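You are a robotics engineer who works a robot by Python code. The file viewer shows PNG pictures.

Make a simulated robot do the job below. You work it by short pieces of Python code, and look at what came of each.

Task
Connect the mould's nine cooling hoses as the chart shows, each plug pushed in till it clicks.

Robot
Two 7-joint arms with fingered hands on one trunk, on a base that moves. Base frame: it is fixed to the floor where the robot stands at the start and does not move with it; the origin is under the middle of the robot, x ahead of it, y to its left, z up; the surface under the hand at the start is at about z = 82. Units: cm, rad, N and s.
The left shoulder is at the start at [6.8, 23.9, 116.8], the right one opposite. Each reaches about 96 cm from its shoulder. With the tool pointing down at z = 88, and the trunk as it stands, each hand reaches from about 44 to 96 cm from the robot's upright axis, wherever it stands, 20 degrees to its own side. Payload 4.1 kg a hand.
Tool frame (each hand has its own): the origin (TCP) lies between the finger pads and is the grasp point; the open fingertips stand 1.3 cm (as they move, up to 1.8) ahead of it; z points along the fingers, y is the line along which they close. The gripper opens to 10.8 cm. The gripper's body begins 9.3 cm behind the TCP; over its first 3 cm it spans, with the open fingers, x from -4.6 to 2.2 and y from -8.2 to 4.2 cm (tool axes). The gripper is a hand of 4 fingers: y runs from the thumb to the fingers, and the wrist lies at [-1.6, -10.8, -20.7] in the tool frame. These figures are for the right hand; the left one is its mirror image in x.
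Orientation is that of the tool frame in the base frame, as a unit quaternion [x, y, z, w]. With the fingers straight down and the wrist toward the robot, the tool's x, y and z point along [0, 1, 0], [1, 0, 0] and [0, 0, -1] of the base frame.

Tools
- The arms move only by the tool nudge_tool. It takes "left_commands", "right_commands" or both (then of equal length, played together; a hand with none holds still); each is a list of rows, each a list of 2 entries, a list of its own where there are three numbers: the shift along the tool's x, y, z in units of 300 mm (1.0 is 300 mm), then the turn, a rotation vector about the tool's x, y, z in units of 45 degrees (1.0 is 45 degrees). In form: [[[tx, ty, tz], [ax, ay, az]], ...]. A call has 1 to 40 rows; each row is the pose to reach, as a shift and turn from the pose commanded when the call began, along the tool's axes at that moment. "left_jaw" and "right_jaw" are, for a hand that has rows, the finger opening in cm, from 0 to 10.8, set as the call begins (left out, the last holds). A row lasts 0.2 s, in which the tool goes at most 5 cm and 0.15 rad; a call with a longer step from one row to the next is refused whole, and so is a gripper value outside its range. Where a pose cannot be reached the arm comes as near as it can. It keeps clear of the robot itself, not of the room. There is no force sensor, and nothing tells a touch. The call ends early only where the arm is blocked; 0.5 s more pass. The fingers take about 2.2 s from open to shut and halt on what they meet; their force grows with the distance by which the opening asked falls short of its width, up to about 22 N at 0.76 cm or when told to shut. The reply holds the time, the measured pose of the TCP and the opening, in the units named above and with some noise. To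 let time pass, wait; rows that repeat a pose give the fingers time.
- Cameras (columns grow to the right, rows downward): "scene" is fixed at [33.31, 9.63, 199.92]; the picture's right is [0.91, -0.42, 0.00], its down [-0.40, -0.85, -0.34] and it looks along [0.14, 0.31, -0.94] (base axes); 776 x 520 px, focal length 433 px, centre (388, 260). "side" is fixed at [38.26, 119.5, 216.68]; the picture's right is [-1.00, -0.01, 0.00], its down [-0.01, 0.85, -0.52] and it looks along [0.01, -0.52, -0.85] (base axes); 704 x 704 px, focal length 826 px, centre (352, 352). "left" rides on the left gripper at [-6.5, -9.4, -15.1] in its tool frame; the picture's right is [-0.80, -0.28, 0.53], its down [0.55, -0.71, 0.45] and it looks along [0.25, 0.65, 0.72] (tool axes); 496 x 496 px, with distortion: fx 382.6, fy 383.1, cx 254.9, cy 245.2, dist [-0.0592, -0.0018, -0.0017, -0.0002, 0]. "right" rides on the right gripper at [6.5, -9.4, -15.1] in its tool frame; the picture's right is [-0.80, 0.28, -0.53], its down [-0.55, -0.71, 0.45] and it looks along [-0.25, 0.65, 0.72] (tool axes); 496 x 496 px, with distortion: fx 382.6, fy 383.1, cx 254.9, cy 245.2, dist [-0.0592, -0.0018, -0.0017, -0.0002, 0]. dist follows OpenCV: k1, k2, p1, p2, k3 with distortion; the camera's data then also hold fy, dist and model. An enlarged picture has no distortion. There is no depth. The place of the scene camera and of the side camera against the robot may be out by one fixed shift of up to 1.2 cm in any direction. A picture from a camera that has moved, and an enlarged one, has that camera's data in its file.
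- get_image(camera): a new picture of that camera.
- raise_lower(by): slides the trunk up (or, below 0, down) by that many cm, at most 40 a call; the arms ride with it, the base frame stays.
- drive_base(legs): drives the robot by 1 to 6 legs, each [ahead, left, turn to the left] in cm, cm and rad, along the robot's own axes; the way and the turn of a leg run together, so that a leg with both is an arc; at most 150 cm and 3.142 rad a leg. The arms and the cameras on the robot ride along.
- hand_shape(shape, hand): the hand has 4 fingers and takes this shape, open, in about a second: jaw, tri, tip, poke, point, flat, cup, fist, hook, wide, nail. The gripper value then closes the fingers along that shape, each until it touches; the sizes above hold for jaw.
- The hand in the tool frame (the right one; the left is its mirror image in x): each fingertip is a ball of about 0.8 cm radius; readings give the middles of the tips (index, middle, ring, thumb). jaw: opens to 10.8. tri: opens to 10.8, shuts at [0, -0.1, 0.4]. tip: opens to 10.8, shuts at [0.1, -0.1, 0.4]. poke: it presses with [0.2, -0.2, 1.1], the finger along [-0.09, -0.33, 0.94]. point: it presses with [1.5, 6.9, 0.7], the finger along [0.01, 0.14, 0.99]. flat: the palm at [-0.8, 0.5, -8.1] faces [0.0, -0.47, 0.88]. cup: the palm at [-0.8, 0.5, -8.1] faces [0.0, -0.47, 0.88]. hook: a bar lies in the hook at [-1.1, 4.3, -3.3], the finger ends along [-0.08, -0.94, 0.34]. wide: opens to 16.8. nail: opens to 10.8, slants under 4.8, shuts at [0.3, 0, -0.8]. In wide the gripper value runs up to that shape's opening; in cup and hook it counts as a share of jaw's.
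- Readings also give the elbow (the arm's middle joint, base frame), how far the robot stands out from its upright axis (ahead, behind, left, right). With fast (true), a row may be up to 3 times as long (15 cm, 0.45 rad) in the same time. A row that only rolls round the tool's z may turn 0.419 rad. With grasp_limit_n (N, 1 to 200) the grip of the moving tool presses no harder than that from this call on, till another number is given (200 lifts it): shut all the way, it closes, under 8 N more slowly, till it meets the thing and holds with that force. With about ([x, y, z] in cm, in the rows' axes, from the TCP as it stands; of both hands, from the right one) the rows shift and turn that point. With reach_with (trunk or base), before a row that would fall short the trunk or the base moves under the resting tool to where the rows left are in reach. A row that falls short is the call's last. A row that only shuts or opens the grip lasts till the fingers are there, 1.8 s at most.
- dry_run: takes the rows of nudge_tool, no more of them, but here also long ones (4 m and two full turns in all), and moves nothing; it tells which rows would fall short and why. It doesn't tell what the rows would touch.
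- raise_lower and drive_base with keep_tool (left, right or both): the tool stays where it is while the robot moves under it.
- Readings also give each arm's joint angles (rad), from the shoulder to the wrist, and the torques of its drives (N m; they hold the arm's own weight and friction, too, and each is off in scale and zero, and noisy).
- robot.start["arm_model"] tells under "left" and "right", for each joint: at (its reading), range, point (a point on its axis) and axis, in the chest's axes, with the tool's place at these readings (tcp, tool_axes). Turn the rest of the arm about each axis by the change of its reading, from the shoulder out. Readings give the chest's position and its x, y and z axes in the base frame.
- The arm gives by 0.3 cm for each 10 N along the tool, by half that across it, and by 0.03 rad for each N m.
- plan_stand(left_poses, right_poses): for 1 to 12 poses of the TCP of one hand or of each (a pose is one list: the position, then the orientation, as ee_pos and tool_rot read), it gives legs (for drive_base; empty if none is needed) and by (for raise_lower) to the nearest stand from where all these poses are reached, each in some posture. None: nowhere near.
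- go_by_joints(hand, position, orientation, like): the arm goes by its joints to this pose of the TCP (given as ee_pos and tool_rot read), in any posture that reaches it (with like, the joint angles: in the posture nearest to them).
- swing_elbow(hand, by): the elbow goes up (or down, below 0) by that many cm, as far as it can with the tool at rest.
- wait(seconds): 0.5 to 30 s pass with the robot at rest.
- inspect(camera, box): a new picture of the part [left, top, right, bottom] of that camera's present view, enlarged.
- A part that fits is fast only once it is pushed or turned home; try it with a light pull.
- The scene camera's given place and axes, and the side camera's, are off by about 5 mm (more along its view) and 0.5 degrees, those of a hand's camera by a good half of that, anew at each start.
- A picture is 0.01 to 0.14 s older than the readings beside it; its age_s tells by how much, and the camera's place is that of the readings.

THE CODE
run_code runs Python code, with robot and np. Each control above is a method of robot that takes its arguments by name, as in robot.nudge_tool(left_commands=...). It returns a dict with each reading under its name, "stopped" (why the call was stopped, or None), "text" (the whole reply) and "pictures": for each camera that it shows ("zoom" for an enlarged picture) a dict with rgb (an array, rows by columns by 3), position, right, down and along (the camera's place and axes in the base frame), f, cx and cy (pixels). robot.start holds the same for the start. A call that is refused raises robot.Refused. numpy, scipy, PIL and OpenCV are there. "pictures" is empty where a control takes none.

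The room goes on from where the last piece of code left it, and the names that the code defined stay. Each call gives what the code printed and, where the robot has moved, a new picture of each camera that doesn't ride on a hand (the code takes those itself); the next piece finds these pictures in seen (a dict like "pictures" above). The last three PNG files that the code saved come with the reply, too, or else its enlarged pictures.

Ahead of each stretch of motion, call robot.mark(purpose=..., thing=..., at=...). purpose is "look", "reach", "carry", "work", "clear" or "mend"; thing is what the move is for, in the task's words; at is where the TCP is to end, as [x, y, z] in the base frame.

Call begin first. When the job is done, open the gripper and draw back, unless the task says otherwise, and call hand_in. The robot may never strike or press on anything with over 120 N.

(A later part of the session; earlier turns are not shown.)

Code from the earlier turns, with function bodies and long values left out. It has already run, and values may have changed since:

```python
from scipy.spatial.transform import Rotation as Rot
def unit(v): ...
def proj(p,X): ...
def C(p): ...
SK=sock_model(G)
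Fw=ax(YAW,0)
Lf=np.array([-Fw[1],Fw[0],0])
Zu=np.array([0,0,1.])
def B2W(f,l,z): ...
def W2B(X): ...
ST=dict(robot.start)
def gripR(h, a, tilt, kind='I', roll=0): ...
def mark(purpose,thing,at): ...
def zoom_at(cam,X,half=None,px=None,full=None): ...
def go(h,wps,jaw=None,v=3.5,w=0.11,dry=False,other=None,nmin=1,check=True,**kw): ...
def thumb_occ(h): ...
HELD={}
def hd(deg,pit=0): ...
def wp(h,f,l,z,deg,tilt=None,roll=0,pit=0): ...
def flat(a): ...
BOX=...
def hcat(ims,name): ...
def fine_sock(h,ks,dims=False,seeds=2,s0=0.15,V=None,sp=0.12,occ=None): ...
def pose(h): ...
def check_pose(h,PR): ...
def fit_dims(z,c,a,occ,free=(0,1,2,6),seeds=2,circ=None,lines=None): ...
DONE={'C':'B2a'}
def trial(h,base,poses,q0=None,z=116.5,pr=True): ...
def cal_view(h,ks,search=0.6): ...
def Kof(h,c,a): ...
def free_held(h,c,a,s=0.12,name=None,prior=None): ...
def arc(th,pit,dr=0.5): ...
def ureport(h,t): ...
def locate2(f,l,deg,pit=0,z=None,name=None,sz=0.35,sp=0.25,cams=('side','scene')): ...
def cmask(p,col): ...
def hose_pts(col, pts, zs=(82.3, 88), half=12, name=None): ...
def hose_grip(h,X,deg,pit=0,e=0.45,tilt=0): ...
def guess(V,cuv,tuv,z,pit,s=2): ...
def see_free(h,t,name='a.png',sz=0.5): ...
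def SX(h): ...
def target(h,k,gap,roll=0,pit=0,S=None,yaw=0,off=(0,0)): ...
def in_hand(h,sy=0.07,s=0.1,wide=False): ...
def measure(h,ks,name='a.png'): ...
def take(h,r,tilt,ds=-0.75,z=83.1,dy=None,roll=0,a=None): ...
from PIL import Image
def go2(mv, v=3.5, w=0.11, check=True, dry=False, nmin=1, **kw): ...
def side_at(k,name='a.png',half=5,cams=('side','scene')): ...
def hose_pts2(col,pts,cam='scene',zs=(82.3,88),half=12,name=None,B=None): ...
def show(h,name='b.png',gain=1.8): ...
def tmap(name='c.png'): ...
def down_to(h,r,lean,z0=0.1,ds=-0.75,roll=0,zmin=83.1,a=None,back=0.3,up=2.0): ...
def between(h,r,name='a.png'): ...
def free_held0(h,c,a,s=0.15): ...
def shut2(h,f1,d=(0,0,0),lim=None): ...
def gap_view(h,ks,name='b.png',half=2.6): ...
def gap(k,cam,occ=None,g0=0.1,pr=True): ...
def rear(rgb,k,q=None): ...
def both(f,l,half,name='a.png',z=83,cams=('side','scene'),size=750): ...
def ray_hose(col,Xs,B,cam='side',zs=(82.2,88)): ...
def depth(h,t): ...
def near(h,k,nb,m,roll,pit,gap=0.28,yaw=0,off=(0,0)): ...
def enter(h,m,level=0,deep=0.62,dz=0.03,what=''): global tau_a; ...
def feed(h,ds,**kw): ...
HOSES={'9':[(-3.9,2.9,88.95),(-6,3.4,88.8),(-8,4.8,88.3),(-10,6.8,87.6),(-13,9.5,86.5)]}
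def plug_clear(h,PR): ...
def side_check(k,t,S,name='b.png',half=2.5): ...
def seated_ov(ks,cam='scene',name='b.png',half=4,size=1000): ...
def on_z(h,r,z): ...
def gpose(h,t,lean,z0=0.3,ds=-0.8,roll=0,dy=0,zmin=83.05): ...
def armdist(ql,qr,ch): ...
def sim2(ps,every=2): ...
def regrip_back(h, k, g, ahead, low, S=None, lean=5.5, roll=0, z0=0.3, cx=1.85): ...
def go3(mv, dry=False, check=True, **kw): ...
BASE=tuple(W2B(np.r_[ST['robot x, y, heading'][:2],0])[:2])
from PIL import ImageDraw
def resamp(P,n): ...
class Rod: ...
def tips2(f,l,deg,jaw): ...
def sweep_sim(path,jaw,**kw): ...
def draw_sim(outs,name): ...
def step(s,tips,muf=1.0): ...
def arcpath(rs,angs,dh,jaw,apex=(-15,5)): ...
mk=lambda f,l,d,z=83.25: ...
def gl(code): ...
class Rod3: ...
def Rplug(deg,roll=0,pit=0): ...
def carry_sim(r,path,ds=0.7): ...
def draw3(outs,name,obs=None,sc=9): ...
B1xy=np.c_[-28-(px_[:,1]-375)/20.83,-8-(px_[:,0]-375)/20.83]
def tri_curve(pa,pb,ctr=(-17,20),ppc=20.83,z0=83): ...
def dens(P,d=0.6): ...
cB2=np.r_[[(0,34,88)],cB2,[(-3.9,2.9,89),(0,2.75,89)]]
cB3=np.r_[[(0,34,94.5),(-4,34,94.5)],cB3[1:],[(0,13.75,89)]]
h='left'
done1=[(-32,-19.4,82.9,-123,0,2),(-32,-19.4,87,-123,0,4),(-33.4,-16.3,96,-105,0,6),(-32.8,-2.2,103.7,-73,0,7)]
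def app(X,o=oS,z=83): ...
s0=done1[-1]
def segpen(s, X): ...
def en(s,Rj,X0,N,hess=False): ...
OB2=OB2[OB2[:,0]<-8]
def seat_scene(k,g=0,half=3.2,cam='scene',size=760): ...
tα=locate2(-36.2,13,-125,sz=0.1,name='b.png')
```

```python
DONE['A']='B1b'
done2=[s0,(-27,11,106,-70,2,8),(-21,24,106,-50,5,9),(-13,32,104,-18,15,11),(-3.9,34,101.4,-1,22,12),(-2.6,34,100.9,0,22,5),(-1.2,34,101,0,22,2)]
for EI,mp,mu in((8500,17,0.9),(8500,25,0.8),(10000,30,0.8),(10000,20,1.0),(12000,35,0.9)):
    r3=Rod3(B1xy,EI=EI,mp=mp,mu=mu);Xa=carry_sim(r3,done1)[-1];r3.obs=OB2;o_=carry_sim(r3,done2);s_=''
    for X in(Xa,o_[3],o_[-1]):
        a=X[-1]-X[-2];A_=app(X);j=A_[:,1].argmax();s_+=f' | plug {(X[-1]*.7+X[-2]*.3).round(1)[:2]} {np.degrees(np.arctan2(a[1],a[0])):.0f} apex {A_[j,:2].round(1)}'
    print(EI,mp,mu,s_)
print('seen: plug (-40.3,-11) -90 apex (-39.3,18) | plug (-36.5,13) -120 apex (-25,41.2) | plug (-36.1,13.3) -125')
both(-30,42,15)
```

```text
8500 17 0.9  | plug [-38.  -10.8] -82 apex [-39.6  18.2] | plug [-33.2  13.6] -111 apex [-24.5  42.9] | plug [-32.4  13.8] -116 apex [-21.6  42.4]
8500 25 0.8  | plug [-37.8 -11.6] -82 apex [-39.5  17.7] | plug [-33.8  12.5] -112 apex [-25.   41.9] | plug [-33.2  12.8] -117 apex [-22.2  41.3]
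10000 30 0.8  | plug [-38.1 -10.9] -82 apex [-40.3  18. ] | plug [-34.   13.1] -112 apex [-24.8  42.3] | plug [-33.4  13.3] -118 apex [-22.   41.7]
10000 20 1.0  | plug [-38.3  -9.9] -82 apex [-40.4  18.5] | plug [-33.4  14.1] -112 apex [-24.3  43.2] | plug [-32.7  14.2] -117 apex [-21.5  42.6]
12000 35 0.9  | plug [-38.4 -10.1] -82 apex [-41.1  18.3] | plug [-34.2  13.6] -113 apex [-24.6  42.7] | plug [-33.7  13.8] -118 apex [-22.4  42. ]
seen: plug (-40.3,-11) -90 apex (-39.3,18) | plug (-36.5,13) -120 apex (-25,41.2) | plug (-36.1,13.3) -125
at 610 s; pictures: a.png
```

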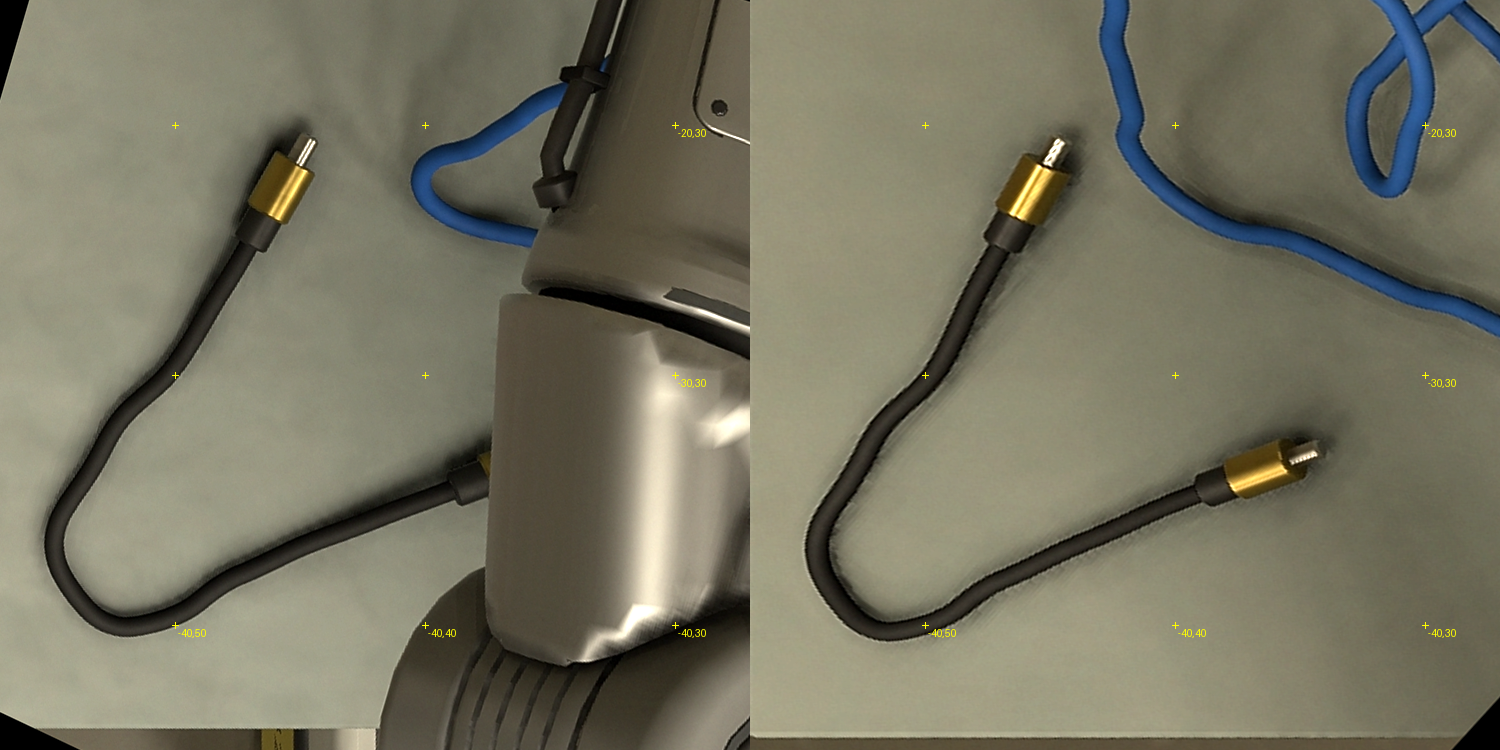

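```python
pk=np.array([(297,166),(250,243),(215,300),(175,365),(125,415),(95,465),(60,520),(55,560),(75,600),(125,626),(185,612),(230,578),(310,542),(390,510),(452,488),(540,458)],float)
K1xy=np.c_[-30-(pk[:,1]-375)/25,42-(pk[:,0]-375)/25];print(np.linalg.norm(np.diff(K1xy,axis=0),axis=1).sum())
c12=[(0,-13.75,89),(-4,-13.75,89),(-10,-14.5,88),(-16,-16.5,86.5),(-22,-19.3,84.5),(-27,-21,82.6)]
c11=[(0,-8.25,89)]+HOSES['11']+[(0,-2.75,89)];c2=[(0,8.25,97)]+HOSES['2']+[(0,8.25,89)];c5=[(0,-8.25,97)]+HOSES['5']
OB3=np.concatenate([dens(c,0.7) for c in(cB2,c11,c2,c5,c12)]);OB3=np.c_[OB3,np.where(OB3[:,0]>-3.9,0.85,0.5)]
KP=dict(EI=9000,mp=25,mu=0.85,n=18)
def k1(order,path):
    r3=Rod3(K1xy if order=='L' else K1xy[::-1],**KP);r3.obs=OB3;return carry_sim(r3,path,ds=0.5)
stL=(-22.3,46,82.9,-28,0,0)
pa=[stL,(-22.5,45,95,-28,0,3),(-27,25,97,-28,0,4),(-25,4,97,-20,0,4),(-14,2.75,97.5,-5,0,4),(-5,2.75,97.3,0,0,4),(-1.2,2.75,97,0,0,2)]
pb=[stL,(-22.5,45,95,-28,0,3),(-27,25,97,-28,0,4),(-25,4,97,-20,15,4),(-14,2.75,97.5,-5,25,4),(-5,2.75,97.3,0,25,4),(-1.2,2.75,97,0,25,2)]
pc=[stL,(-22.5,45,95,-28,0,3),(-27,25,97,-28,0,4),(-25,4,97,-20,-15,4),(-14,2.75,97.5,-5,-25,4),(-5,2.75,97.3,0,-25,4),(-1.2,2.75,97,0,-25,2)]
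stR=(-33.8,36.3,82.9,-70,0,0)
pd=[stR,(-33,35,95,-65,0,3),(-30,20,97,-45,0,4),(-25,0,97,-20,0,4),(-14,-2.75,97.5,-5,0,4),(-5,-2.75,97.3,0,0,4),(-1.2,-2.75,97,0,0,2)]
draw3([k1('L',pa),k1('L',pb)],'a.png',OB3);draw3([k1('L',pc),k1('R',pd)],'b.png',OB3)
```

```text
40.78734308366743
free plug [-25.1   8.1  83.7] hd 158 min f -43.4
free plug [ -8.5 -11.7  86.6] hd -54 min f -43.4
free plug [-23.3  10.5  83.6] hd 128 min f -43.4
free plug [-12.6   9.4  83.4] hd 68 min f -42.7
at 610 s; pictures: a.png, b.png
```

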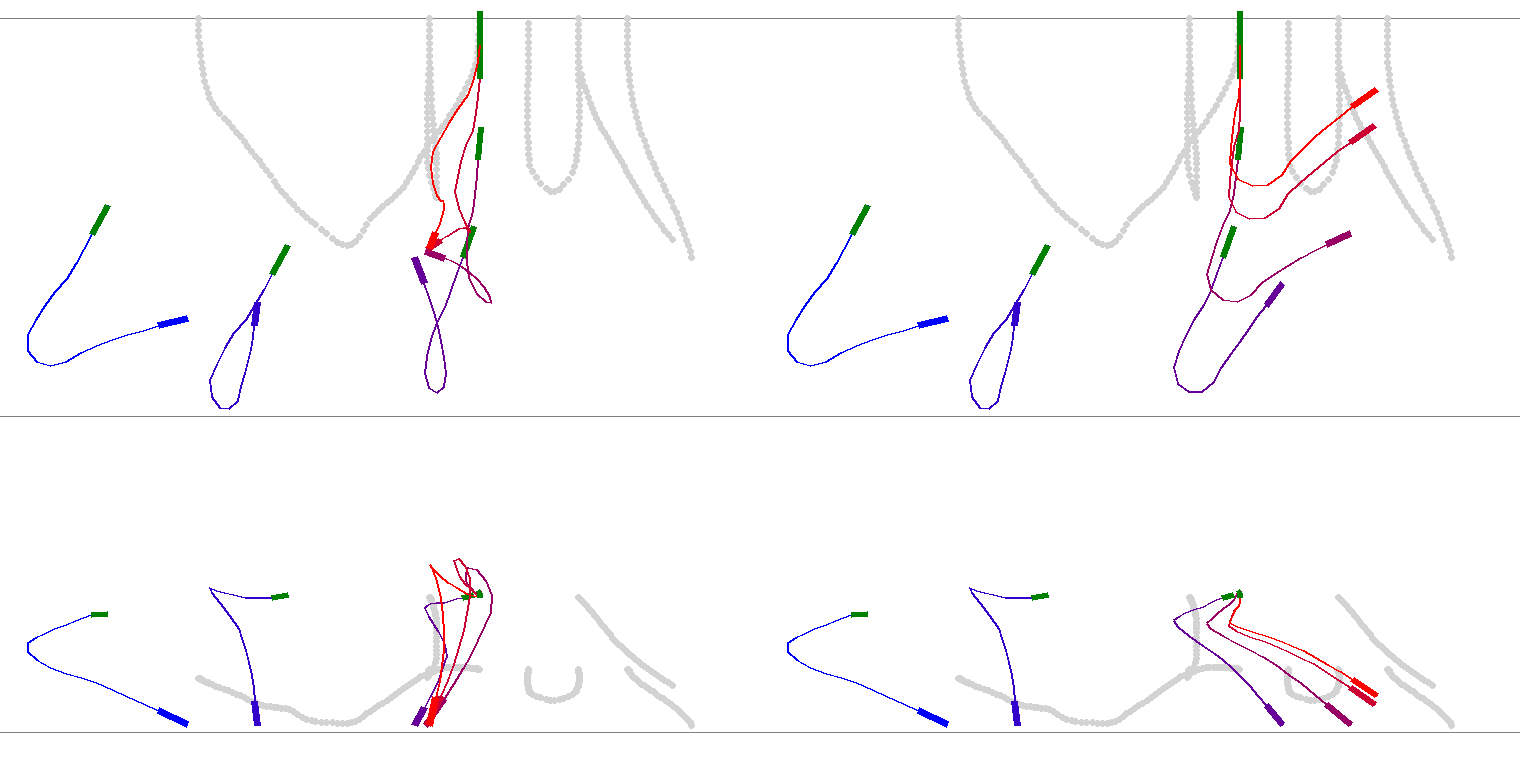

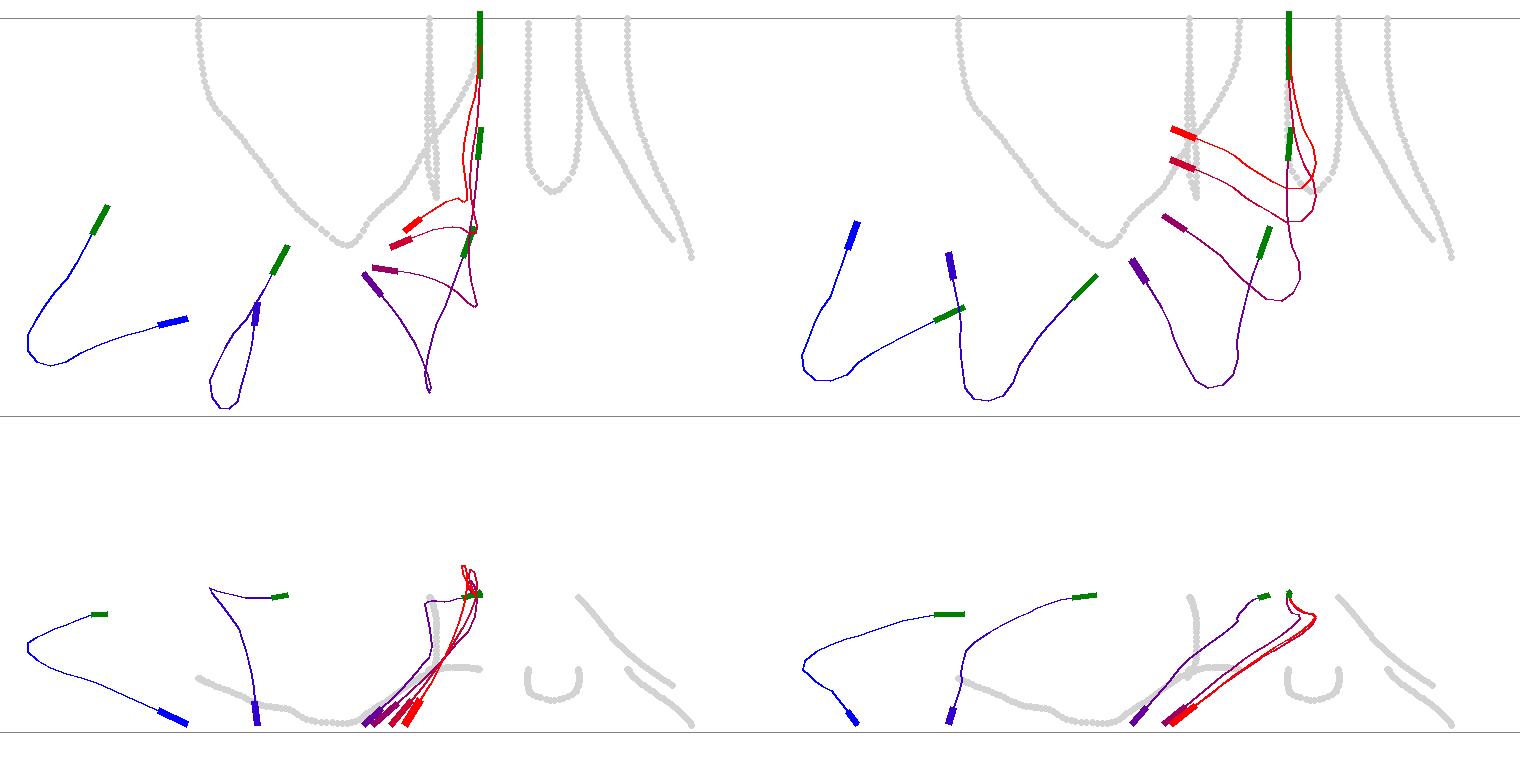

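```python
h='left';HA=HELD[h];HELD[h]=(np.array([-0.8,-0.25,0.33]),unit(np.array([-1,0,0.0])))
Gα=gpose(h,tα,6,ds=-0.75);PREα=(Gα[0]-flat(tα['a'])*2.5+Zu*4.3,Gα[1])
for b in[BASE,(-78,5),(-82,5),(-76,14),(-70.5,20),(-70.5,25)]:
    print('base',b);trial(h,b,[wp(h,-14,32,105,-10,roll=-15),wp(h,-26,22,98,-70),PREα,Gα,wp(h,-32,10,94,-90),wp(h,-20,11,103,-40),target(h,'1',1.5,10,4),target(h,'1',-1.2,10,0)],z=122)
print(robot.plan_stand(left_poses=[list(P_[0])+list(Rot.from_matrix(P_[1]).as_quat()) for P_ in(Gα,target(h,'1',-1.2,10,0))]))
```

```text
base (np.float64(-70.80247549612022), np.float64(4.714303621045889))
  [-14.  32. 105.] err 0.000 mg 0.55 worst 0.000 0.48 [ 1.8  1.2 -1.8  1.8 -1.6  1.5 -0.7] elbow [-37.  54. 138.] 
  [-26.  22.  98.] err 0.001 mg 0.06 worst 0.001 0.06 [ 1.7  1.1 -1.7  2.5 -2.2  1.4 -0.9] elbow [-33.  51. 135.] 
  [-34.2  16.   87.5] err 0.000 mg 0.03 worst 0.108 0.03 [ 1.1  1.1 -1.4  2.5 -2.5  1.  -1.9] elbow [-37.  57. 119.] 
  [-35.6  13.9  83.2] err 0.001 mg 0.09 worst 0.001 0.04 [ 0.7  1.  -1.1  2.4 -2.6  1.1 -2.2] elbow [-43.  57. 106.] hand:bench 3.1
  [-32.  10.  94.] err 0.017 mg 0.03 worst 0.069 0.03 [ 1.3  0.7 -1.4  2.5 -2.4  1.7 -1.1] elbow [-27.  43. 120.] 
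  [-20.  11. 103.] err 0.000 mg 0.52 worst 0.001 0.07 [ 2.   0.6 -1.8  2.  -1.7  1.5 -0.5] elbow [-28.  33. 142.] 
  [-4.7 14.1 97. ] err 0.000 mg 0.51 worst 0.000 0.51 [ 1.8  0.6 -1.9  1.2 -1.4  1.5 -0.6] elbow [-25.  32. 133.] hand:s1 3.2
  [-2.  14.1 97.3] err 0.000 mg 0.45 worst 0.000 0.45 [ 1.7  0.5 -1.9  1.  -1.4  1.6 -0.8] elbow [-24.  30. 131.] hand:plate 0.5
base (-78, 5)
  [-14.  32. 105.] err 0.000 mg 0.58 worst 0.000 0.48 [ 1.8  1.1 -1.8  1.6 -1.6  1.4 -0.9] elbow [-41.  51. 137.] 
  [-26.  22.  98.] err 0.000 mg 0.28 worst 0.000 0.28 [ 1.7  1.1 -1.7  2.2 -2.2  1.3 -1.1] elbow [-41.  51. 135.] 
  [-34.2  16.   87.5] err 0.001 mg 0.25 worst 0.001 0.20 [ 1.2  1.1 -1.5  2.3 -2.4  0.8 -2. ] elbow [-42.  56. 122.] 
  [-35.6  13.9  83.2] err 0.000 mg 0.28 worst 0.000 0.26 [ 0.9  1.  -1.3  2.2 -2.5  0.9 -2.1] elbow [-44.  55. 113.] hand:bench 3.1
  [-32.  10.  94.] err 0.001 mg 0.21 worst 0.001 0.19 [ 1.3  0.8 -1.3  2.3 -2.4  1.5 -1.3] elbow [-36.  46. 121.] 
  [-20.  11. 103.] err 0.000 mg 0.52 worst 0.001 0.25 [ 1.9  0.7 -1.8  1.8 -1.8  1.5 -0.7] elbow [-34.  34. 140.] 
  [-4.7 14.1 97. ] err 0.000 mg 0.47 worst 0.000 0.47 [ 1.7  0.4 -1.8  0.8 -1.5  1.5 -0.8] elbow [-31.  28. 129.] hand:s1 3.2
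  [-2.  14.1 97.3] err 0.000 mg 0.39 worst 0.000 0.39 [ 1.7  0.3 -1.8  0.5 -1.5  1.6 -1.1] elbow [-31.  25. 126.] hand:plate 0.5
base (-82, 5)
  [-14.  32. 105.] err 0.000 mg 0.59 worst 0.000 0.48 [ 1.8  1.  -1.8  1.4 -1.6  1.4 -1. ] elbow [-43.  49. 136.] 
  [-26.  22.  98.] err 0.000 mg 0.41 worst 0.000 0.41 [ 1.7  1.1 -1.7  2.1 -2.2  1.2 -1.2] elbow [-44.  51. 134.] 
  [-34.2  16.   87.5] err 0.000 mg 0.38 worst 0.000 0.33 [ 1.3  1.1 -1.6  2.1 -2.3  0.7 -2.1] elbow [-45.  54. 123.] 
  [-35.6  13.9  83.2] err 0.000 mg 0.40 worst 0.000 0.38 [ 1.1  1.  -1.4  2.1 -2.4  0.8 -2.1] elbow [-46.  54. 116.] hand:bench 3.1
  [-32.  10.  94.] err 0.000 mg 0.33 worst 0.000 0.31 [ 1.3  0.8 -1.3  2.2 -2.3  1.4 -1.4] elbow [-40.  47. 122.] 
  [-20.  11. 103.] err 0.000 mg 0.53 worst 0.000 0.36 [ 1.9  0.7 -1.8  1.7 -1.8  1.5 -0.8] elbow [-38.  34. 138.] 
  [-4.7 14.1 97. ] err 0.000 mg 0.44 worst 0.000 0.44 [ 1.7  0.3 -1.8  0.5 -1.5  1.6 -1. ] elbow [-35.  25. 126.] hand:s1 3.2
  [-2.  14.1 97.3] err 0.381 mg 0.03 worst 0.381 0.03 [ 1.6  0.  -1.6  0.1 -1.7  1.6 -1.5] elbow [-37.  15. 121.] hand:s2 2.4
base (-76, 14)
  [-14.  32. 105.] err 0.000 mg 0.56 worst 0.000 0.48 [ 1.8  0.9 -1.8  1.6 -1.5  1.5 -0.7] elbow [-36.  54. 139.] 
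  [-26.  22.  98.] err 0.000 mg 0.32 worst 0.000 0.32 [ 1.8  0.8 -1.8  2.2 -2.1  1.3 -0.8] elbow [-33.  49. 138.] 
  [-34.2  16.   87.5] err 0.001 mg 0.25 worst 0.001 0.22 [ 1.4  0.8 -1.7  2.3 -2.5  1.  -1.6] elbow [-33.  54. 123.] 
  [-35.6  13.9  83.2] err 0.001 mg 0.28 worst 0.001 0.25 [ 1.1  0.7 -1.5  2.2 -2.6  1.1 -1.8] elbow [-35.  55. 112.] hand:bench 3.1
  [-32.  10.  94.] err 0.000 mg 0.34 worst 0.001 0.27 [ 1.6  0.5 -1.6  2.2 -2.3  1.5 -1. ] elbow [-29.  42. 128.] 
  [-20.  11. 103.] err 0.000 mg 0.55 worst 0.000 0.38 [ 2.   0.4 -1.8  1.6 -1.6  1.5 -0.6] elbow [-32.  34. 141.] 
  [-4.7 14.1 97. ] err 0.000 mg 0.43 worst 0.000 0.43 [ 1.7  0.2 -1.9  0.7 -1.4  1.6 -0.8] elbow [-30.  30. 129.] hand:s1 3.2
  [-2.  14.1 97.3] err 0.000 mg 0.31 worst 0.001 0.31 [ 1.7  0.1 -1.8  0.3 -1.4  1.7 -1.1] elbow [-30.  26. 125.] hand:plate 0.5
base (-70.5, 20)
  [-14.  32. 105.] err 0.000 mg 0.55 worst 0.000 0.48 [ 1.9  0.9 -1.8  1.8 -1.5  1.5 -0.5] elbow [-29.  57. 140.] 
  [-26.  22.  98.] err 0.000 mg 0.29 worst 0.000 0.29 [ 2.   0.5 -1.8  2.2 -2.   1.3 -0.6] elbow [-27.  45. 141.] 
  [-34.2  16.   87.5] err 0.001 mg 0.20 worst 0.001 0.18 [ 1.6  0.5 -1.8  2.3 -2.6  1.1 -1.2] elbow [-24.  46. 127.] 
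  [-35.6  13.9  83.2] err 0.001 mg 0.21 worst 0.001 0.21 [ 1.3  0.5 -1.7  2.2 -2.7  1.3 -1.4] elbow [-25.  49. 116.] hand:bench 3.1
  [-32.  10.  94.] err 0.000 mg 0.39 worst 0.001 0.24 [ 1.9  0.3 -1.7  2.1 -2.2  1.4 -0.7] elbow [-25.  35. 133.] 
  [-20.  11. 103.] err 0.000 mg 0.55 worst 0.000 0.42 [ 2.1  0.3 -1.8  1.6 -1.5  1.5 -0.5] elbow [-29.  33. 142.] 
  [-4.7 14.1 97. ] err 0.000 mg 0.43 worst 0.000 0.43 [ 1.8  0.2 -1.9  0.9 -1.3  1.6 -0.6] elbow [-25.  33. 130.] hand:s1 3.2
  [-2.  14.1 97.3] err 0.001 mg 0.34 worst 0.001 0.34 [ 1.8  0.1 -1.9  0.6 -1.3  1.7 -0.8] elbow [-25.  31. 127.] hand:plate 0.5
base (-70.5, 25)
  [-14.  32. 105.] err 0.000 mg 0.55 worst 0.000 0.48 [ 1.9  0.7 -1.8  1.7 -1.4  1.5 -0.4] elbow [-28.  57. 140.] 
  [-26.  22.  98.] err 0.000 mg 0.41 worst 0.000 0.41 [ 2.   0.4 -1.8  2.1 -1.9  1.3 -0.6] elbow [-27.  44. 141.] 
  [-34.2  16.   87.5] err 0.001 mg 0.31 worst 0.001 0.30 [ 1.7  0.3 -1.8  2.2 -2.5  1.1 -1.1] elbow [-24.  45. 129.] 
  [-35.6  13.9  83.2] err 0.000 mg 0.27 worst 0.001 0.27 [ 1.5  0.3 -1.7  2.1 -2.6  1.2 -1.3] elbow [-24.  46. 119.] hand:bench 3.1
  [-32.  10.  94.] err 0.000 mg 0.53 worst 0.000 0.30 [ 1.9  0.2 -1.7  2.  -2.1  1.4 -0.7] elbow [-26.  36. 134.] 
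  [-20.  11. 103.] err 0.000 mg 0.52 worst 0.000 0.52 [ 2.1  0.2 -1.8  1.5 -1.5  1.5 -0.6] elbow [-30.  34. 141.] 
  [-4.7 14.1 97. ] err 0.000 mg 0.37 worst 0.000 0.37 [ 1.8  0.  -1.9  0.6 -1.3  1.6 -0.7] elbow [-26.  33. 128.] hand:s1 3.2
  [-2.  14.1 97.3] err 0.000 mg 0.16 worst 0.001 0.16 [ 1.7 -0.1 -1.8  0.2 -1.4  1.8 -1. ] elbow [-28.  29. 123.] hand:plate 0.5
{'stopped': None, 'text': 'legs: [[7.5, 0.0, 0.0]]\nby: 10.0', 'legs': [[7.5, 0.0, 0.0]], 'by': 10.0, 'pictures': {}}
at 610 s; pictures: scene, side
```

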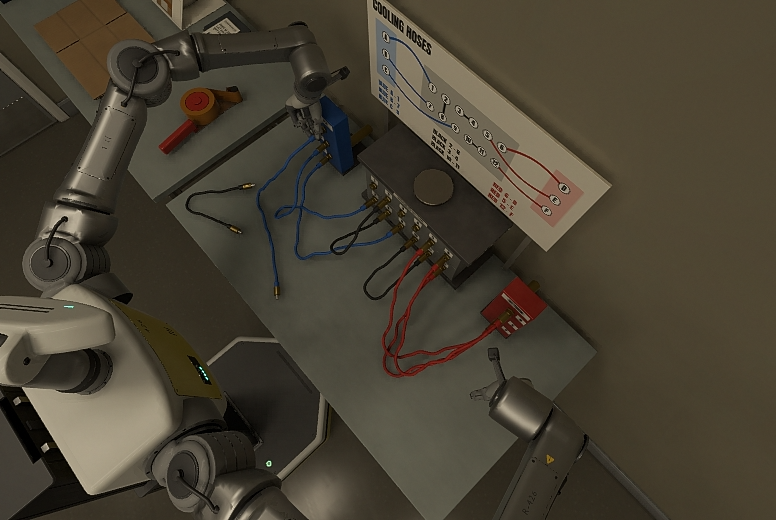

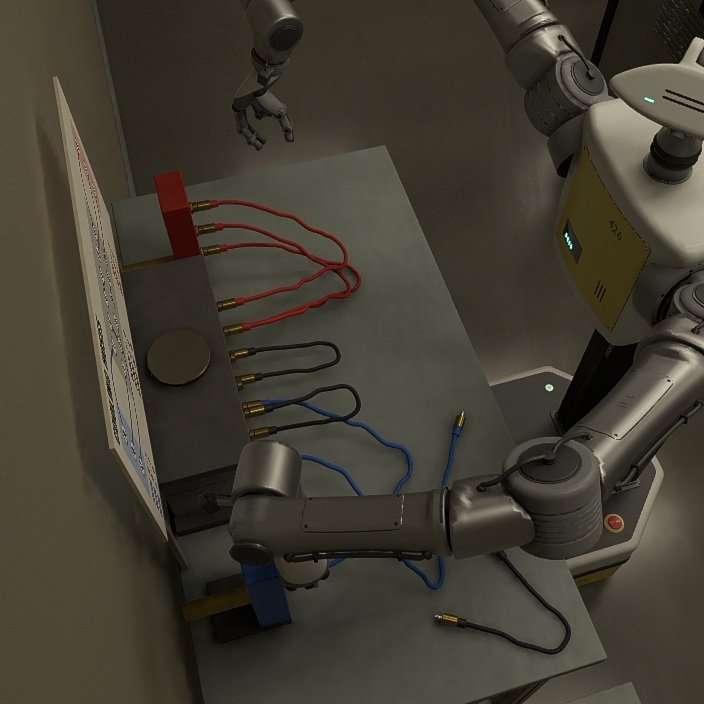

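```python
tkL=dict(c=B2W(-22.7,45.7,82.95),a=hd(-28,3));GkL=gpose('left',tkL,6,ds=-0.75)
HELD['right']=(np.array([0.8,-0.25,0.33]),np.array([1.,0,0]))
for b,z_ in[(BASE,130),(BASE,134),((-75,5),128)]:
    print('base',b,z_);trial(h,b,[wp(h,-14,32,105,-10,roll=-15),wp(h,-26,22,98,-70),PREα,Gα,wp(h,-32,10,94,-90),wp(h,-20,11,103,-40),target(h,'1',-1.2,10,0),wp(h,-20,35,103,-20),GkL,wp(h,-25,20,110,-10),target(h,'3',-1.2,10,0)],z=z_)
    trial('right',b,[wp('right',-15,-20,104,10,roll=30),target('right','4',-1.2,10,0)],z=z_)
print('C');trial(h,BASE,[wp(h,-4,38,104,0,roll=-30),wp(h,-5,42,97,0,roll=-55),wp(h,-3,38,89.5,0,roll=-70),wp(h,-2,34.2,88,0,roll=-70)],z=122)
print(BOX)
```

```text
base (np.float64(-70.80247549612022), np.float64(4.714303621045889)) 130
  [-14.  32. 105.] err 0.000 mg 0.63 worst 0.000 0.49 [ 1.6  1.2 -1.8  1.8 -1.7  1.4 -0.7] elbow [-35.  53. 142.] 
  [-26.  22.  98.] err 0.001 mg 0.11 worst 0.001 0.11 [ 1.5  1.  -1.8  2.4 -2.5  1.4 -0.8] elbow [-31.  49. 137.] 
  [-34.2  16.   87.5] err 0.001 mg 0.14 worst 0.001 0.07 [ 0.9  1.1 -1.4  2.3 -2.7  0.9 -2. ] elbow [-39.  57. 120.] 
  [-35.6  13.9  83.2] err 0.001 mg 0.13 worst 0.001 0.13 [ 0.5  0.9 -1.1  2.3 -2.7  1.  -2.3] elbow [-47.  56. 109.] hand:bench 3.1
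  [-32.  10.  94.] err 0.000 mg 0.08 worst 0.001 0.06 [ 0.9  0.7 -1.2  2.4 -2.7  1.7 -1.4] elbow [-33.  47. 114.] 
  [-20.  11. 103.] err 0.000 mg 0.53 worst 0.001 0.11 [ 1.8  0.6 -1.9  2.  -1.9  1.5 -0.4] elbow [-25.  31. 144.] 
  [-2.  14.1 97.3] err 0.000 mg 0.51 worst 0.000 0.51 [ 1.6  0.4 -1.8  1.  -1.5  1.5 -0.8] elbow [-24.  29. 133.] hand:plate 0.5
  [-20.  35. 103.] err 0.000 mg 0.39 worst 0.000 0.39 [ 1.7  1.1 -2.   2.1 -2.   1.5 -0.5] elbow [-34.  52. 144.] 
  [-23.3  46.2  83.2] err 0.000 mg 0.32 worst 0.000 0.32 [ 1.1  1.2 -1.8  2.  -2.5  1.3 -0.6] elbow [-40.  59. 129.] hand:bench 3.1
  [-25.  20. 110.] err 0.000 mg 0.41 worst 0.000 0.33 [ 2.   0.8 -1.9  2.1 -1.6  1.6 -0.1] elbow [-29.  37. 149.] 
  [-2.   3.1 97.3] err 0.000 mg 0.45 worst 0.000 0.45 [ 1.6  0.1 -1.9  0.7 -1.4  1.6 -0.8] elbow [-25.  19. 131.] hand:plate 0.5
  [-15. -20. 104.] err 0.000 mg 0.67 worst 0.000 0.56 [ 1.5  1.2 -1.6  1.8 -1.6  1.2 -0.7] elbow [-37. -47. 138.] 
  [-2.  -3.1 97.3] err 0.000 mg 0.48 worst 0.000 0.48 [ 1.6  0.4 -1.8  0.9 -1.5  1.5 -0.7] elbow [-24. -19. 133.] hand:plate 0.5
base (np.float64(-70.80247549612022), np.float64(4.714303621045889)) 134
  [-14.  32. 105.] err 0.000 mg 0.67 worst 0.000 0.50 [ 1.6  1.1 -1.8  1.8 -1.8  1.3 -0.6] elbow [-34.  53. 143.] 
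  [-26.  22.  98.] err 0.001 mg 0.16 worst 0.001 0.16 [ 1.4  0.9 -1.8  2.4 -2.6  1.4 -0.8] elbow [-30.  49. 137.] 
  [-34.2  16.   87.5] err 0.001 mg 0.08 worst 0.026 0.03 [ 0.8  1.  -1.4  2.3 -2.8  0.9 -2. ] elbow [-41.  56. 120.] 
  [-35.6  13.9  83.2] err 0.001 mg 0.08 worst 0.001 0.08 [ 0.4  0.9 -1.1  2.2 -2.8  0.9 -2.3] elbow [-49.  55. 111.] hand:bench 3.1
  [-32.  10.  94.] err 0.000 mg 0.04 worst 0.082 0.03 [ 0.8  0.7 -1.3  2.4 -2.8  1.7 -1.5] elbow [-36.  47. 115.] 
  [-20.  11. 103.] err 0.000 mg 0.51 worst 0.001 0.10 [ 1.8  0.5 -1.9  1.9 -2.   1.5 -0.4] elbow [-24.  31. 144.] 
  [-2.  14.1 97.3] err 0.000 mg 0.54 worst 0.000 0.54 [ 1.5  0.4 -1.8  0.9 -1.6  1.5 -0.8] elbow [-24.  29. 134.] hand:plate 0.5
  [-20.  35. 103.] err 0.000 mg 0.42 worst 0.000 0.42 [ 1.6  1.1 -2.   2.1 -2.1  1.5 -0.4] elbow [-33.  51. 145.] 
  [-23.3  46.2  83.2] err 0.000 mg 0.27 worst 0.000 0.27 [ 1.1  1.2 -1.8  1.9 -2.6  1.2 -0.6] elbow [-39.  58. 130.] hand:bench 3.1
  [-25.  20. 110.] err 0.000 mg 0.42 worst 0.000 0.33 [ 1.9  0.7 -1.9  2.1 -1.6  1.6 -0. ] elbow [-27.  37. 150.] 
  [-2.   3.1 97.3] err 0.000 mg 0.47 worst 0.000 0.47 [ 1.6  0.1 -1.8  0.6 -1.5  1.5 -0.8] elbow [-25.  18. 132.] hand:plate 0.5
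  [-15. -20. 104.] err 0.000 mg 0.70 worst 0.000 0.56 [ 1.4  1.2 -1.6  1.8 -1.7  1.2 -0.7] elbow [-36. -47. 140.] 
  [-2.  -3.1 97.3] err 0.000 mg 0.50 worst 0.000 0.50 [ 1.5  0.3 -1.8  0.9 -1.6  1.5 -0.8] elbow [-24. -18. 133.] hand:plate 0.5
base (-75, 5) 128
  [-14.  32. 105.] err 0.000 mg 0.63 worst 0.000 0.49 [ 1.7  1.1 -1.8  1.7 -1.7  1.4 -0.8] elbow [-38.  52. 140.] 
  [-26.  22.  98.] err 0.001 mg 0.22 worst 0.001 0.22 [ 1.6  1.  -1.8  2.3 -2.4  1.3 -0.9] elbow [-36.  50. 137.] 
  [-34.2  16.   87.5] err 0.001 mg 0.24 worst 0.001 0.17 [ 1.   1.1 -1.5  2.3 -2.6  0.9 -2. ] elbow [-41.  56. 121.] 
  [-35.6  13.9  83.2] err 0.001 mg 0.22 worst 0.001 0.22 [ 0.7  0.9 -1.2  2.2 -2.6  1.  -2.2] elbow [-46.  56. 112.] hand:bench 3.1
  [-32.  10.  94.] err 0.001 mg 0.18 worst 0.001 0.17 [ 1.1  0.8 -1.3  2.3 -2.6  1.6 -1.4] elbow [-35.  47. 118.] 
  [-20.  11. 103.] err 0.000 mg 0.53 worst 0.001 0.20 [ 1.8  0.6 -1.8  1.9 -1.9  1.5 -0.6] elbow [-30.  33. 142.] 
  [-2.  14.1 97.3] err 0.000 mg 0.47 worst 0.000 0.47 [ 1.6  0.4 -1.8  0.7 -1.5  1.5 -0.9] elbow [-28.  27. 131.] hand:plate 0.5
  [-20.  35. 103.] err 0.000 mg 0.52 worst 0.000 0.50 [ 1.8  1.1 -1.9  2.  -2.   1.5 -0.6] elbow [-38.  52. 142.] 
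  [-23.3  46.2  83.2] err 0.000 mg 0.41 worst 0.000 0.41 [ 1.2  1.2 -1.8  1.9 -2.4  1.2 -0.7] elbow [-43.  58. 128.] hand:bench 3.1
  [-25.  20. 110.] err 0.000 mg 0.39 worst 0.000 0.38 [ 2.   0.8 -1.9  2.  -1.5  1.6 -0.2] elbow [-34.  38. 148.] 
  [-2.   3.1 97.3] err 0.001 mg 0.19 worst 0.001 0.19 [ 1.6 -0.  -1.9  0.2 -1.4  1.6 -1.1] elbow [-31.  14. 126.] hand:plate 0.5
  [-15. -20. 104.] err 0.000 mg 0.75 worst 0.000 0.56 [ 1.5  1.2 -1.6  1.7 -1.6  1.3 -0.9] elbow [-40. -46. 137.] 
  [-2.  -3.1 97.3] err 0.000 mg 0.45 worst 0.000 0.45 [ 1.6  0.3 -1.8  0.7 -1.5  1.6 -0.9] elbow [-28. -16. 130.] hand:plate 0.5
C
  [ -4.  38. 104.] err 0.000 mg 0.67 worst 0.000 0.48 [ 1.6  1.2 -1.7  1.4 -1.4  1.3 -1. ] elbow [-37.  55. 133.] 
  [-5. 42. 97.] err 0.000 mg 0.87 worst 0.000 0.70 [ 1.2  1.3 -1.4  1.2 -1.1  1.1 -1.4] elbow [-41.  60. 125.] 
  [-3.  38.  89.5] err 0.000 mg 0.91 worst 0.000 0.88 [ 0.9  1.1 -1.3  1.  -0.9  1.1 -1.7] elbow [-39.  58. 116.] hand:supply 3.6
  [-2.  34.2 88. ] err 0.000 mg 0.95 worst 0.000 0.92 [ 0.9  1.1 -1.2  1.  -1.   1.1 -1.6] elbow [-38.  56. 114.] hand:supply 1.4
{'mould': ([1.5, -18.2, 82], [17, 18.2, 102]), 'plate': ([1.0, -20.3, 102], [17, 20.3, 104.1]), 'foot': ([1.0, -20.3, 82], [17, 20.3, 84]), 'ring': ([4, -5.2, 104], [14.5, 5.2, 105.5]), 'supply': ([1.5, 29.5, 82], [6.5, 38.6, 106.5]), 'return': ([1.5, -38.6, 82], [6.5, -29.5, 106.5]), 'chart': ([15, -31, 106], [17, 31, 139]), 'bench': ([-44.5, -58, 78], [20, 58, 82]), 'bench2': ([-46, 60, 70], [22, 170, 86]), 'things2': ([-36, 66, 86], [15, 110, 98])}
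at 610 s; pictures: none, as the robot has not moved
```

```python
h='left';p,R=pose(h)
RC=gripR(h,Fw,np.radians(3),roll=np.radians(-80));cC=SK['C']-Fw*1.35
GC=(cC-RC@np.array([-0.8,-0.2,0.25]),RC);PREC=(GC[0]-RC[:,2]*3.6-Fw*1.2,RC)
W=[(p-R[:,2]*2.5-Fw*1.2,R),wp(h,-5,39.5,103.6,0,tilt=-2,roll=-34),wp(h,-5.5,44,96.5,0,tilt=2,roll=-60),wp(h,-4.5,41.5,90.3,0,tilt=3,roll=-78),PREC]
ps=go2({h:(W,2.8,2)},w=0.13,dry=True);sim2(ps,2)
HOSES['A']=[(-3.8,34,101),(-10,35,99.3),(-15,37,95),(-21,40,86)];HOSES['B']=[tuple(x) for x in cB3[1:6]]
for P_ in ps[h][4::2]+[GC]: print(W2B(P_[0]).round(1),plug_clear(h,P_))
check_pose(h,GC)
```

```text
14 rows: every row is in reach
left fingertips at the last pose, as now bent (base frame): [[43.5, 84.3, 87.2], [41.6, 83.9, 87.3], [37.6, 89.9, 89.9], [42.6, 83.7, 89.8]]
0  left [ -1.7  34.3 101.4] e0.00 mg0.46 hand:('supply', 0.3) (57.2, 'wrist', 'cam')
2  left [ -2.   34.6 102.7] e0.00 mg0.45 hand:('supply', 0.7) (57.5, 'wrist', 'cam')
4  left [ -4.6  38.5 103.7] e0.00 mg0.58 hand:('supply', 4.6) (63.9, 'wrist', 'cam')
6  left [ -5.3  42.  101.8] e0.00 mg0.72 hand:('supply', 7.8) (72.7, 'wrist', 'cam')
8  left [-5.5 44.  96.9] e0.00 mg0.82 hand:('supply', 9.7) (79.7, 'wrist', 'cam')
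10  left [-4.9 42.6 91.9] e0.00 mg0.83 hand:('bench', 6.0) (84.5, 'wrist', 'cam')
12  left [-3.8 38.8 88.8] e0.00 mg0.84 hand:('bench', 2.3) (84.1, 'wrist', 'cam')
13  left [-3.5 37.8 88.4] e0.00 mg0.85 hand:('bench', 1.9) (83.4, 'wrist', 'cam')
[ -4.6  38.5 103.7] {}
[ -5.3  42.  101.8] {}
[-5.5 44.  96.9] {}
[-4.9 42.6 91.9] {}
[-3.8 38.8 88.8] {}
[-2.2 34.3 87.8] {'pC': 0.1, 'pB': 1.9}
  pose check: err 0.000 margin 0.87 wrist:supply 4.7 fore:supply 5.9 elbow:things2 6.6 j7:supply 6.4 cam:supply 7.9 hand:supply 1.3
at 610 s; pictures: scene, side
```

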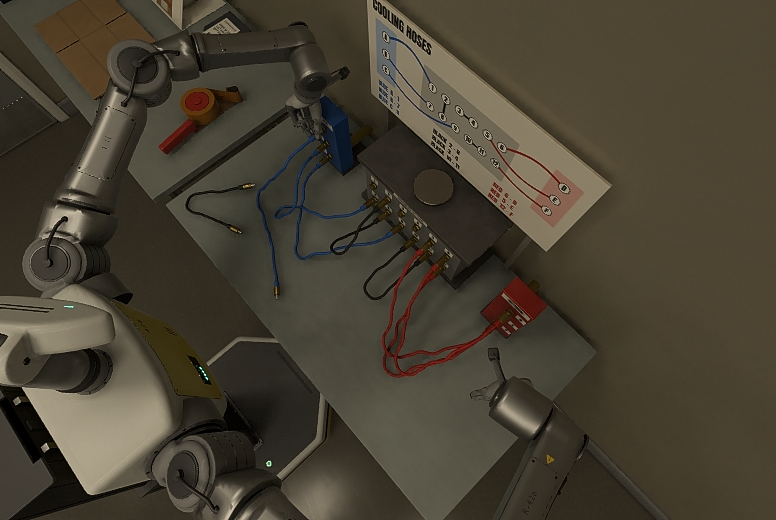

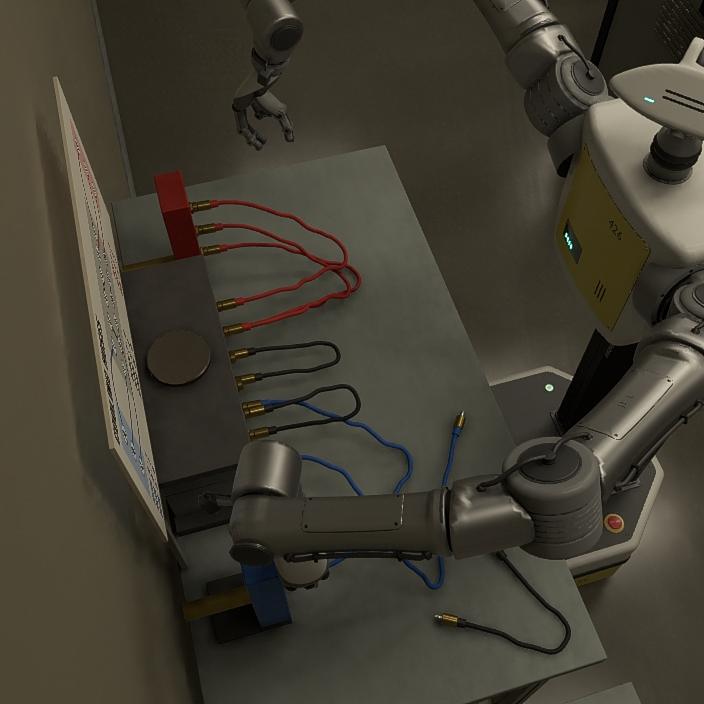

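```python
RC=gripR(h,Fw,np.radians(3),roll=np.radians(-76))
GC=(cC-RC@np.array([-0.8,-0.2,0.25]),RC);PREC=(GC[0]-RC[:,2]*3.6-Fw*1.2,RC)
W=[(p-R[:,2]*2.5-Fw*1.2,R),wp(h,-5,39.5,103.6,0,tilt=-2,roll=-34),wp(h,-5.5,44,96.5,0,tilt=2,roll=-58),wp(h,-4.5,41.5,90.6,0,tilt=3,roll=-74),PREC]
mark('mend','plug in socket C, tugged out 1.5 mm earlier',GC[0])
go2({h:(W,2.8,2)},w=0.13)
show(h);side_at('A',half=4,name='c.png')
g_,i1,i2=gap('C',h,occ=thumb_occ(h),g0=0.15);hcat([i1,i2],'a.png')
```

```text
left n=14 at [-3.995 37.792 88.597] err [-0.448  0.019 -0.089] rot [-0.003 -0.001 -0.003] w 2.74
t 614 C by left: gap 0.144 yaw 3.6 pitch 1.9 (q 0.80 0.75)
at 614 s; pictures: scene, side, b.png, c.png, a.png
```

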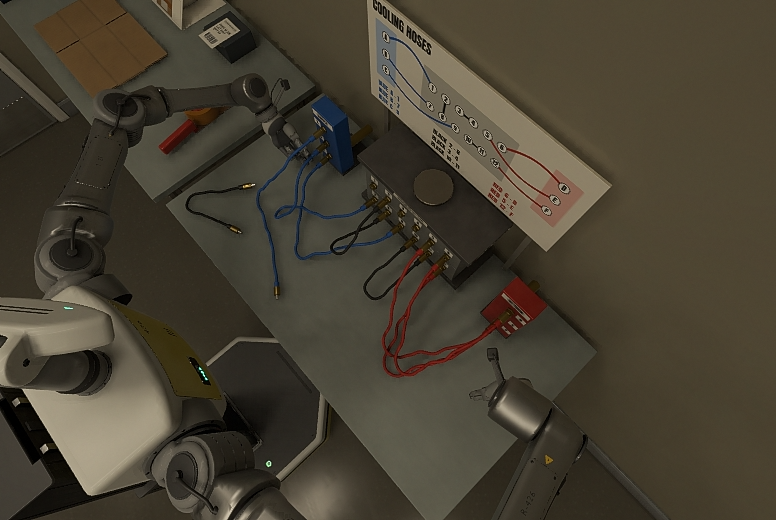

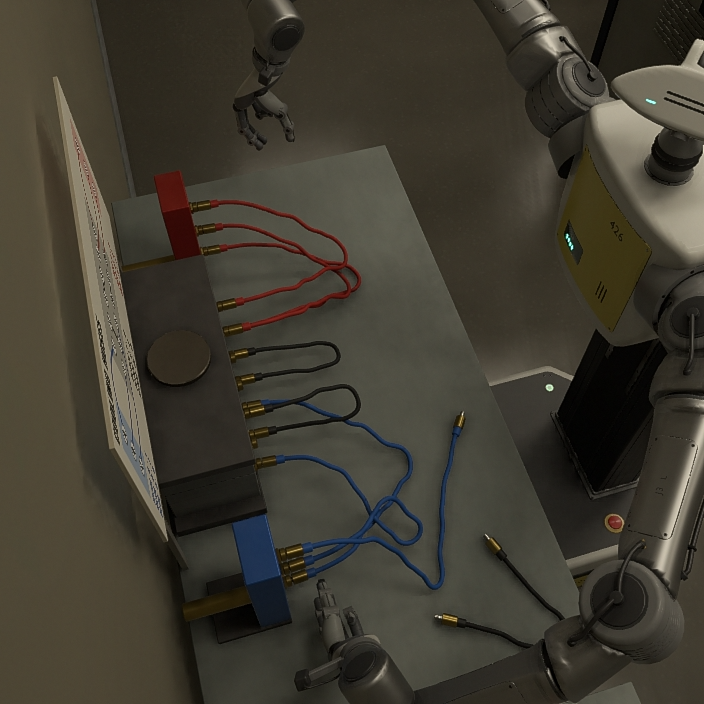

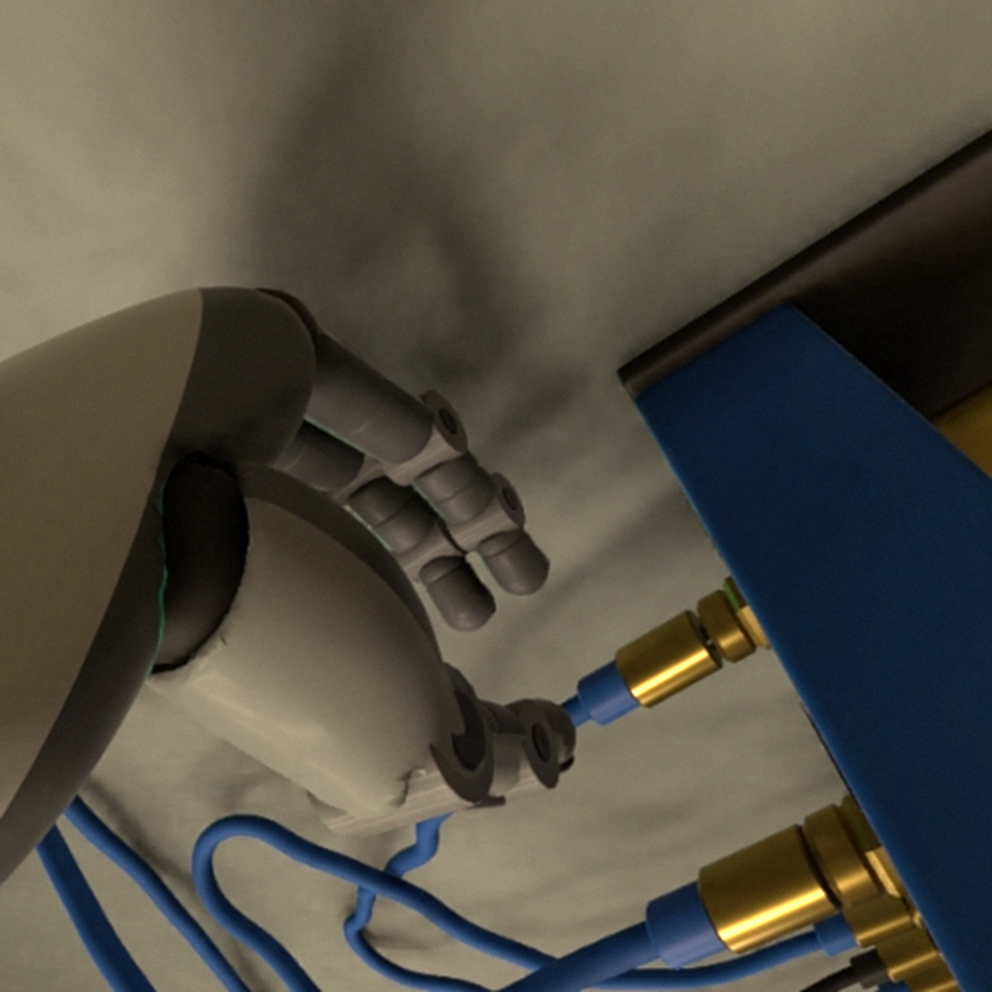

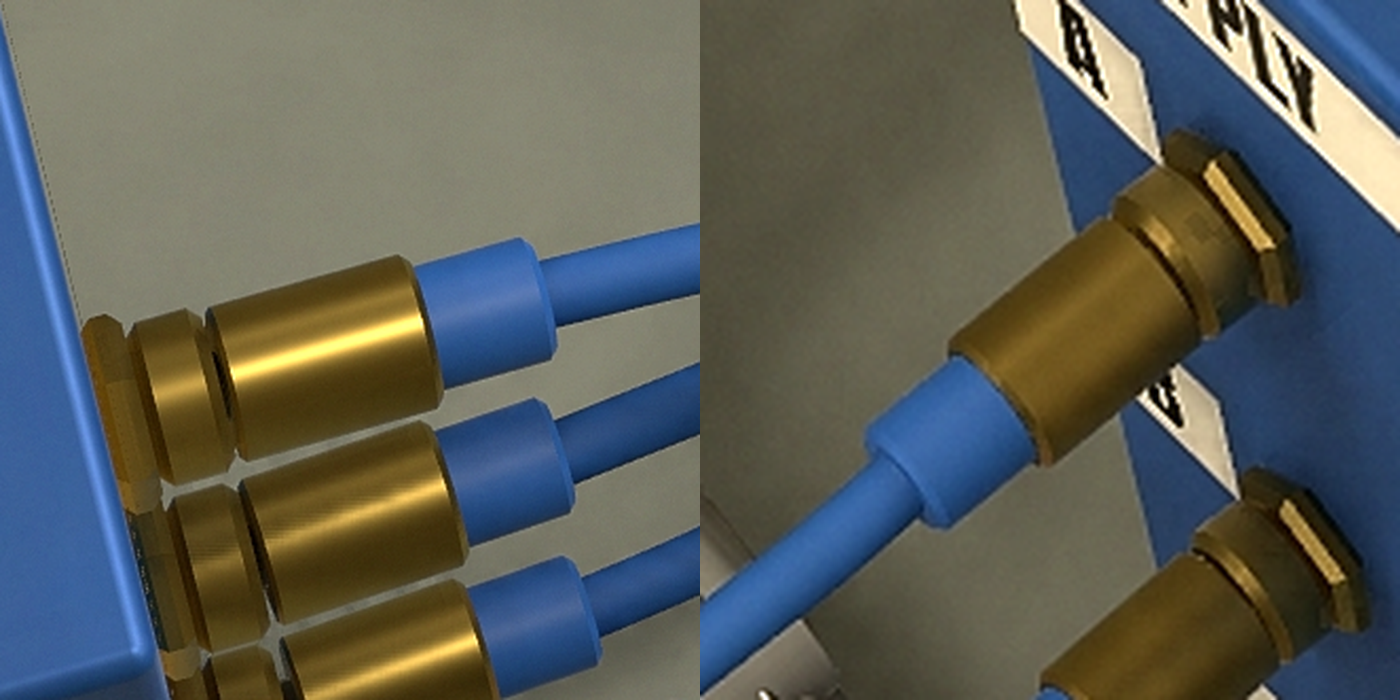

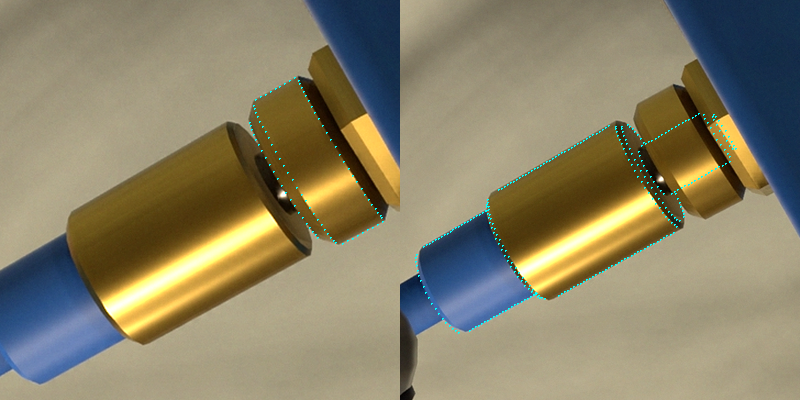

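```python
so=fine_sock(h,['C','B'],seeds=1);SC=so['S']
r=see_free(h,dict(c=SC-Fw*1.345,a=hd(3,2)),sz=0.08,name=None);print(W2B(r['c']),W2B(SC))
cC=0.5*(r['c']+SC-Fw*1.345-Lf*0.06-Zu*0.04)
GC=(cC-RC@np.array([-0.85,-0.25,0.25]),RC)
go(h,[(GC[0]-RC[:,2]*1.6-Fw*0.2,RC),GC],v=2.0,check=False)
f1=between(h,dict(c=cC,a=hd(3,2)));show(h)
```

```text
sock ['C', 'B'] d(f,l,z) [ 0.172 -0.15   0.165]  q 0.80
  seen q 0.79:  in tool: c [-2.595 -0.387  4.317] tilt -0.5 yaw -1.0 | bench [-1.189 33.637 87.973] hd 3.0 pitch 1.8
[-1.189 33.637 87.973] [ 0.177 33.885 88.125]
left n=5 at [-2.271 34.071 87.954] err [-0.23   0.081  0.119] rot [-0.002  0.001 -0.   ] w 2.74
  free q 0.68 w 2.74  in tool: c [-0.871 -0.175  0.401] tilt -1.3 yaw -1.1 | bench [-1.381 33.684 88.038] hd 3.9 pitch 2.0
  axis at the thumb (y,z) [-0.158  0.422] s -0.87 tips below the axis (index, middle, thumb) [ 0.059  0.125 -0.133] tips y [ 2.05  2.24 -2.23]
at 615 s; pictures: scene, side, a.png, b.png
```

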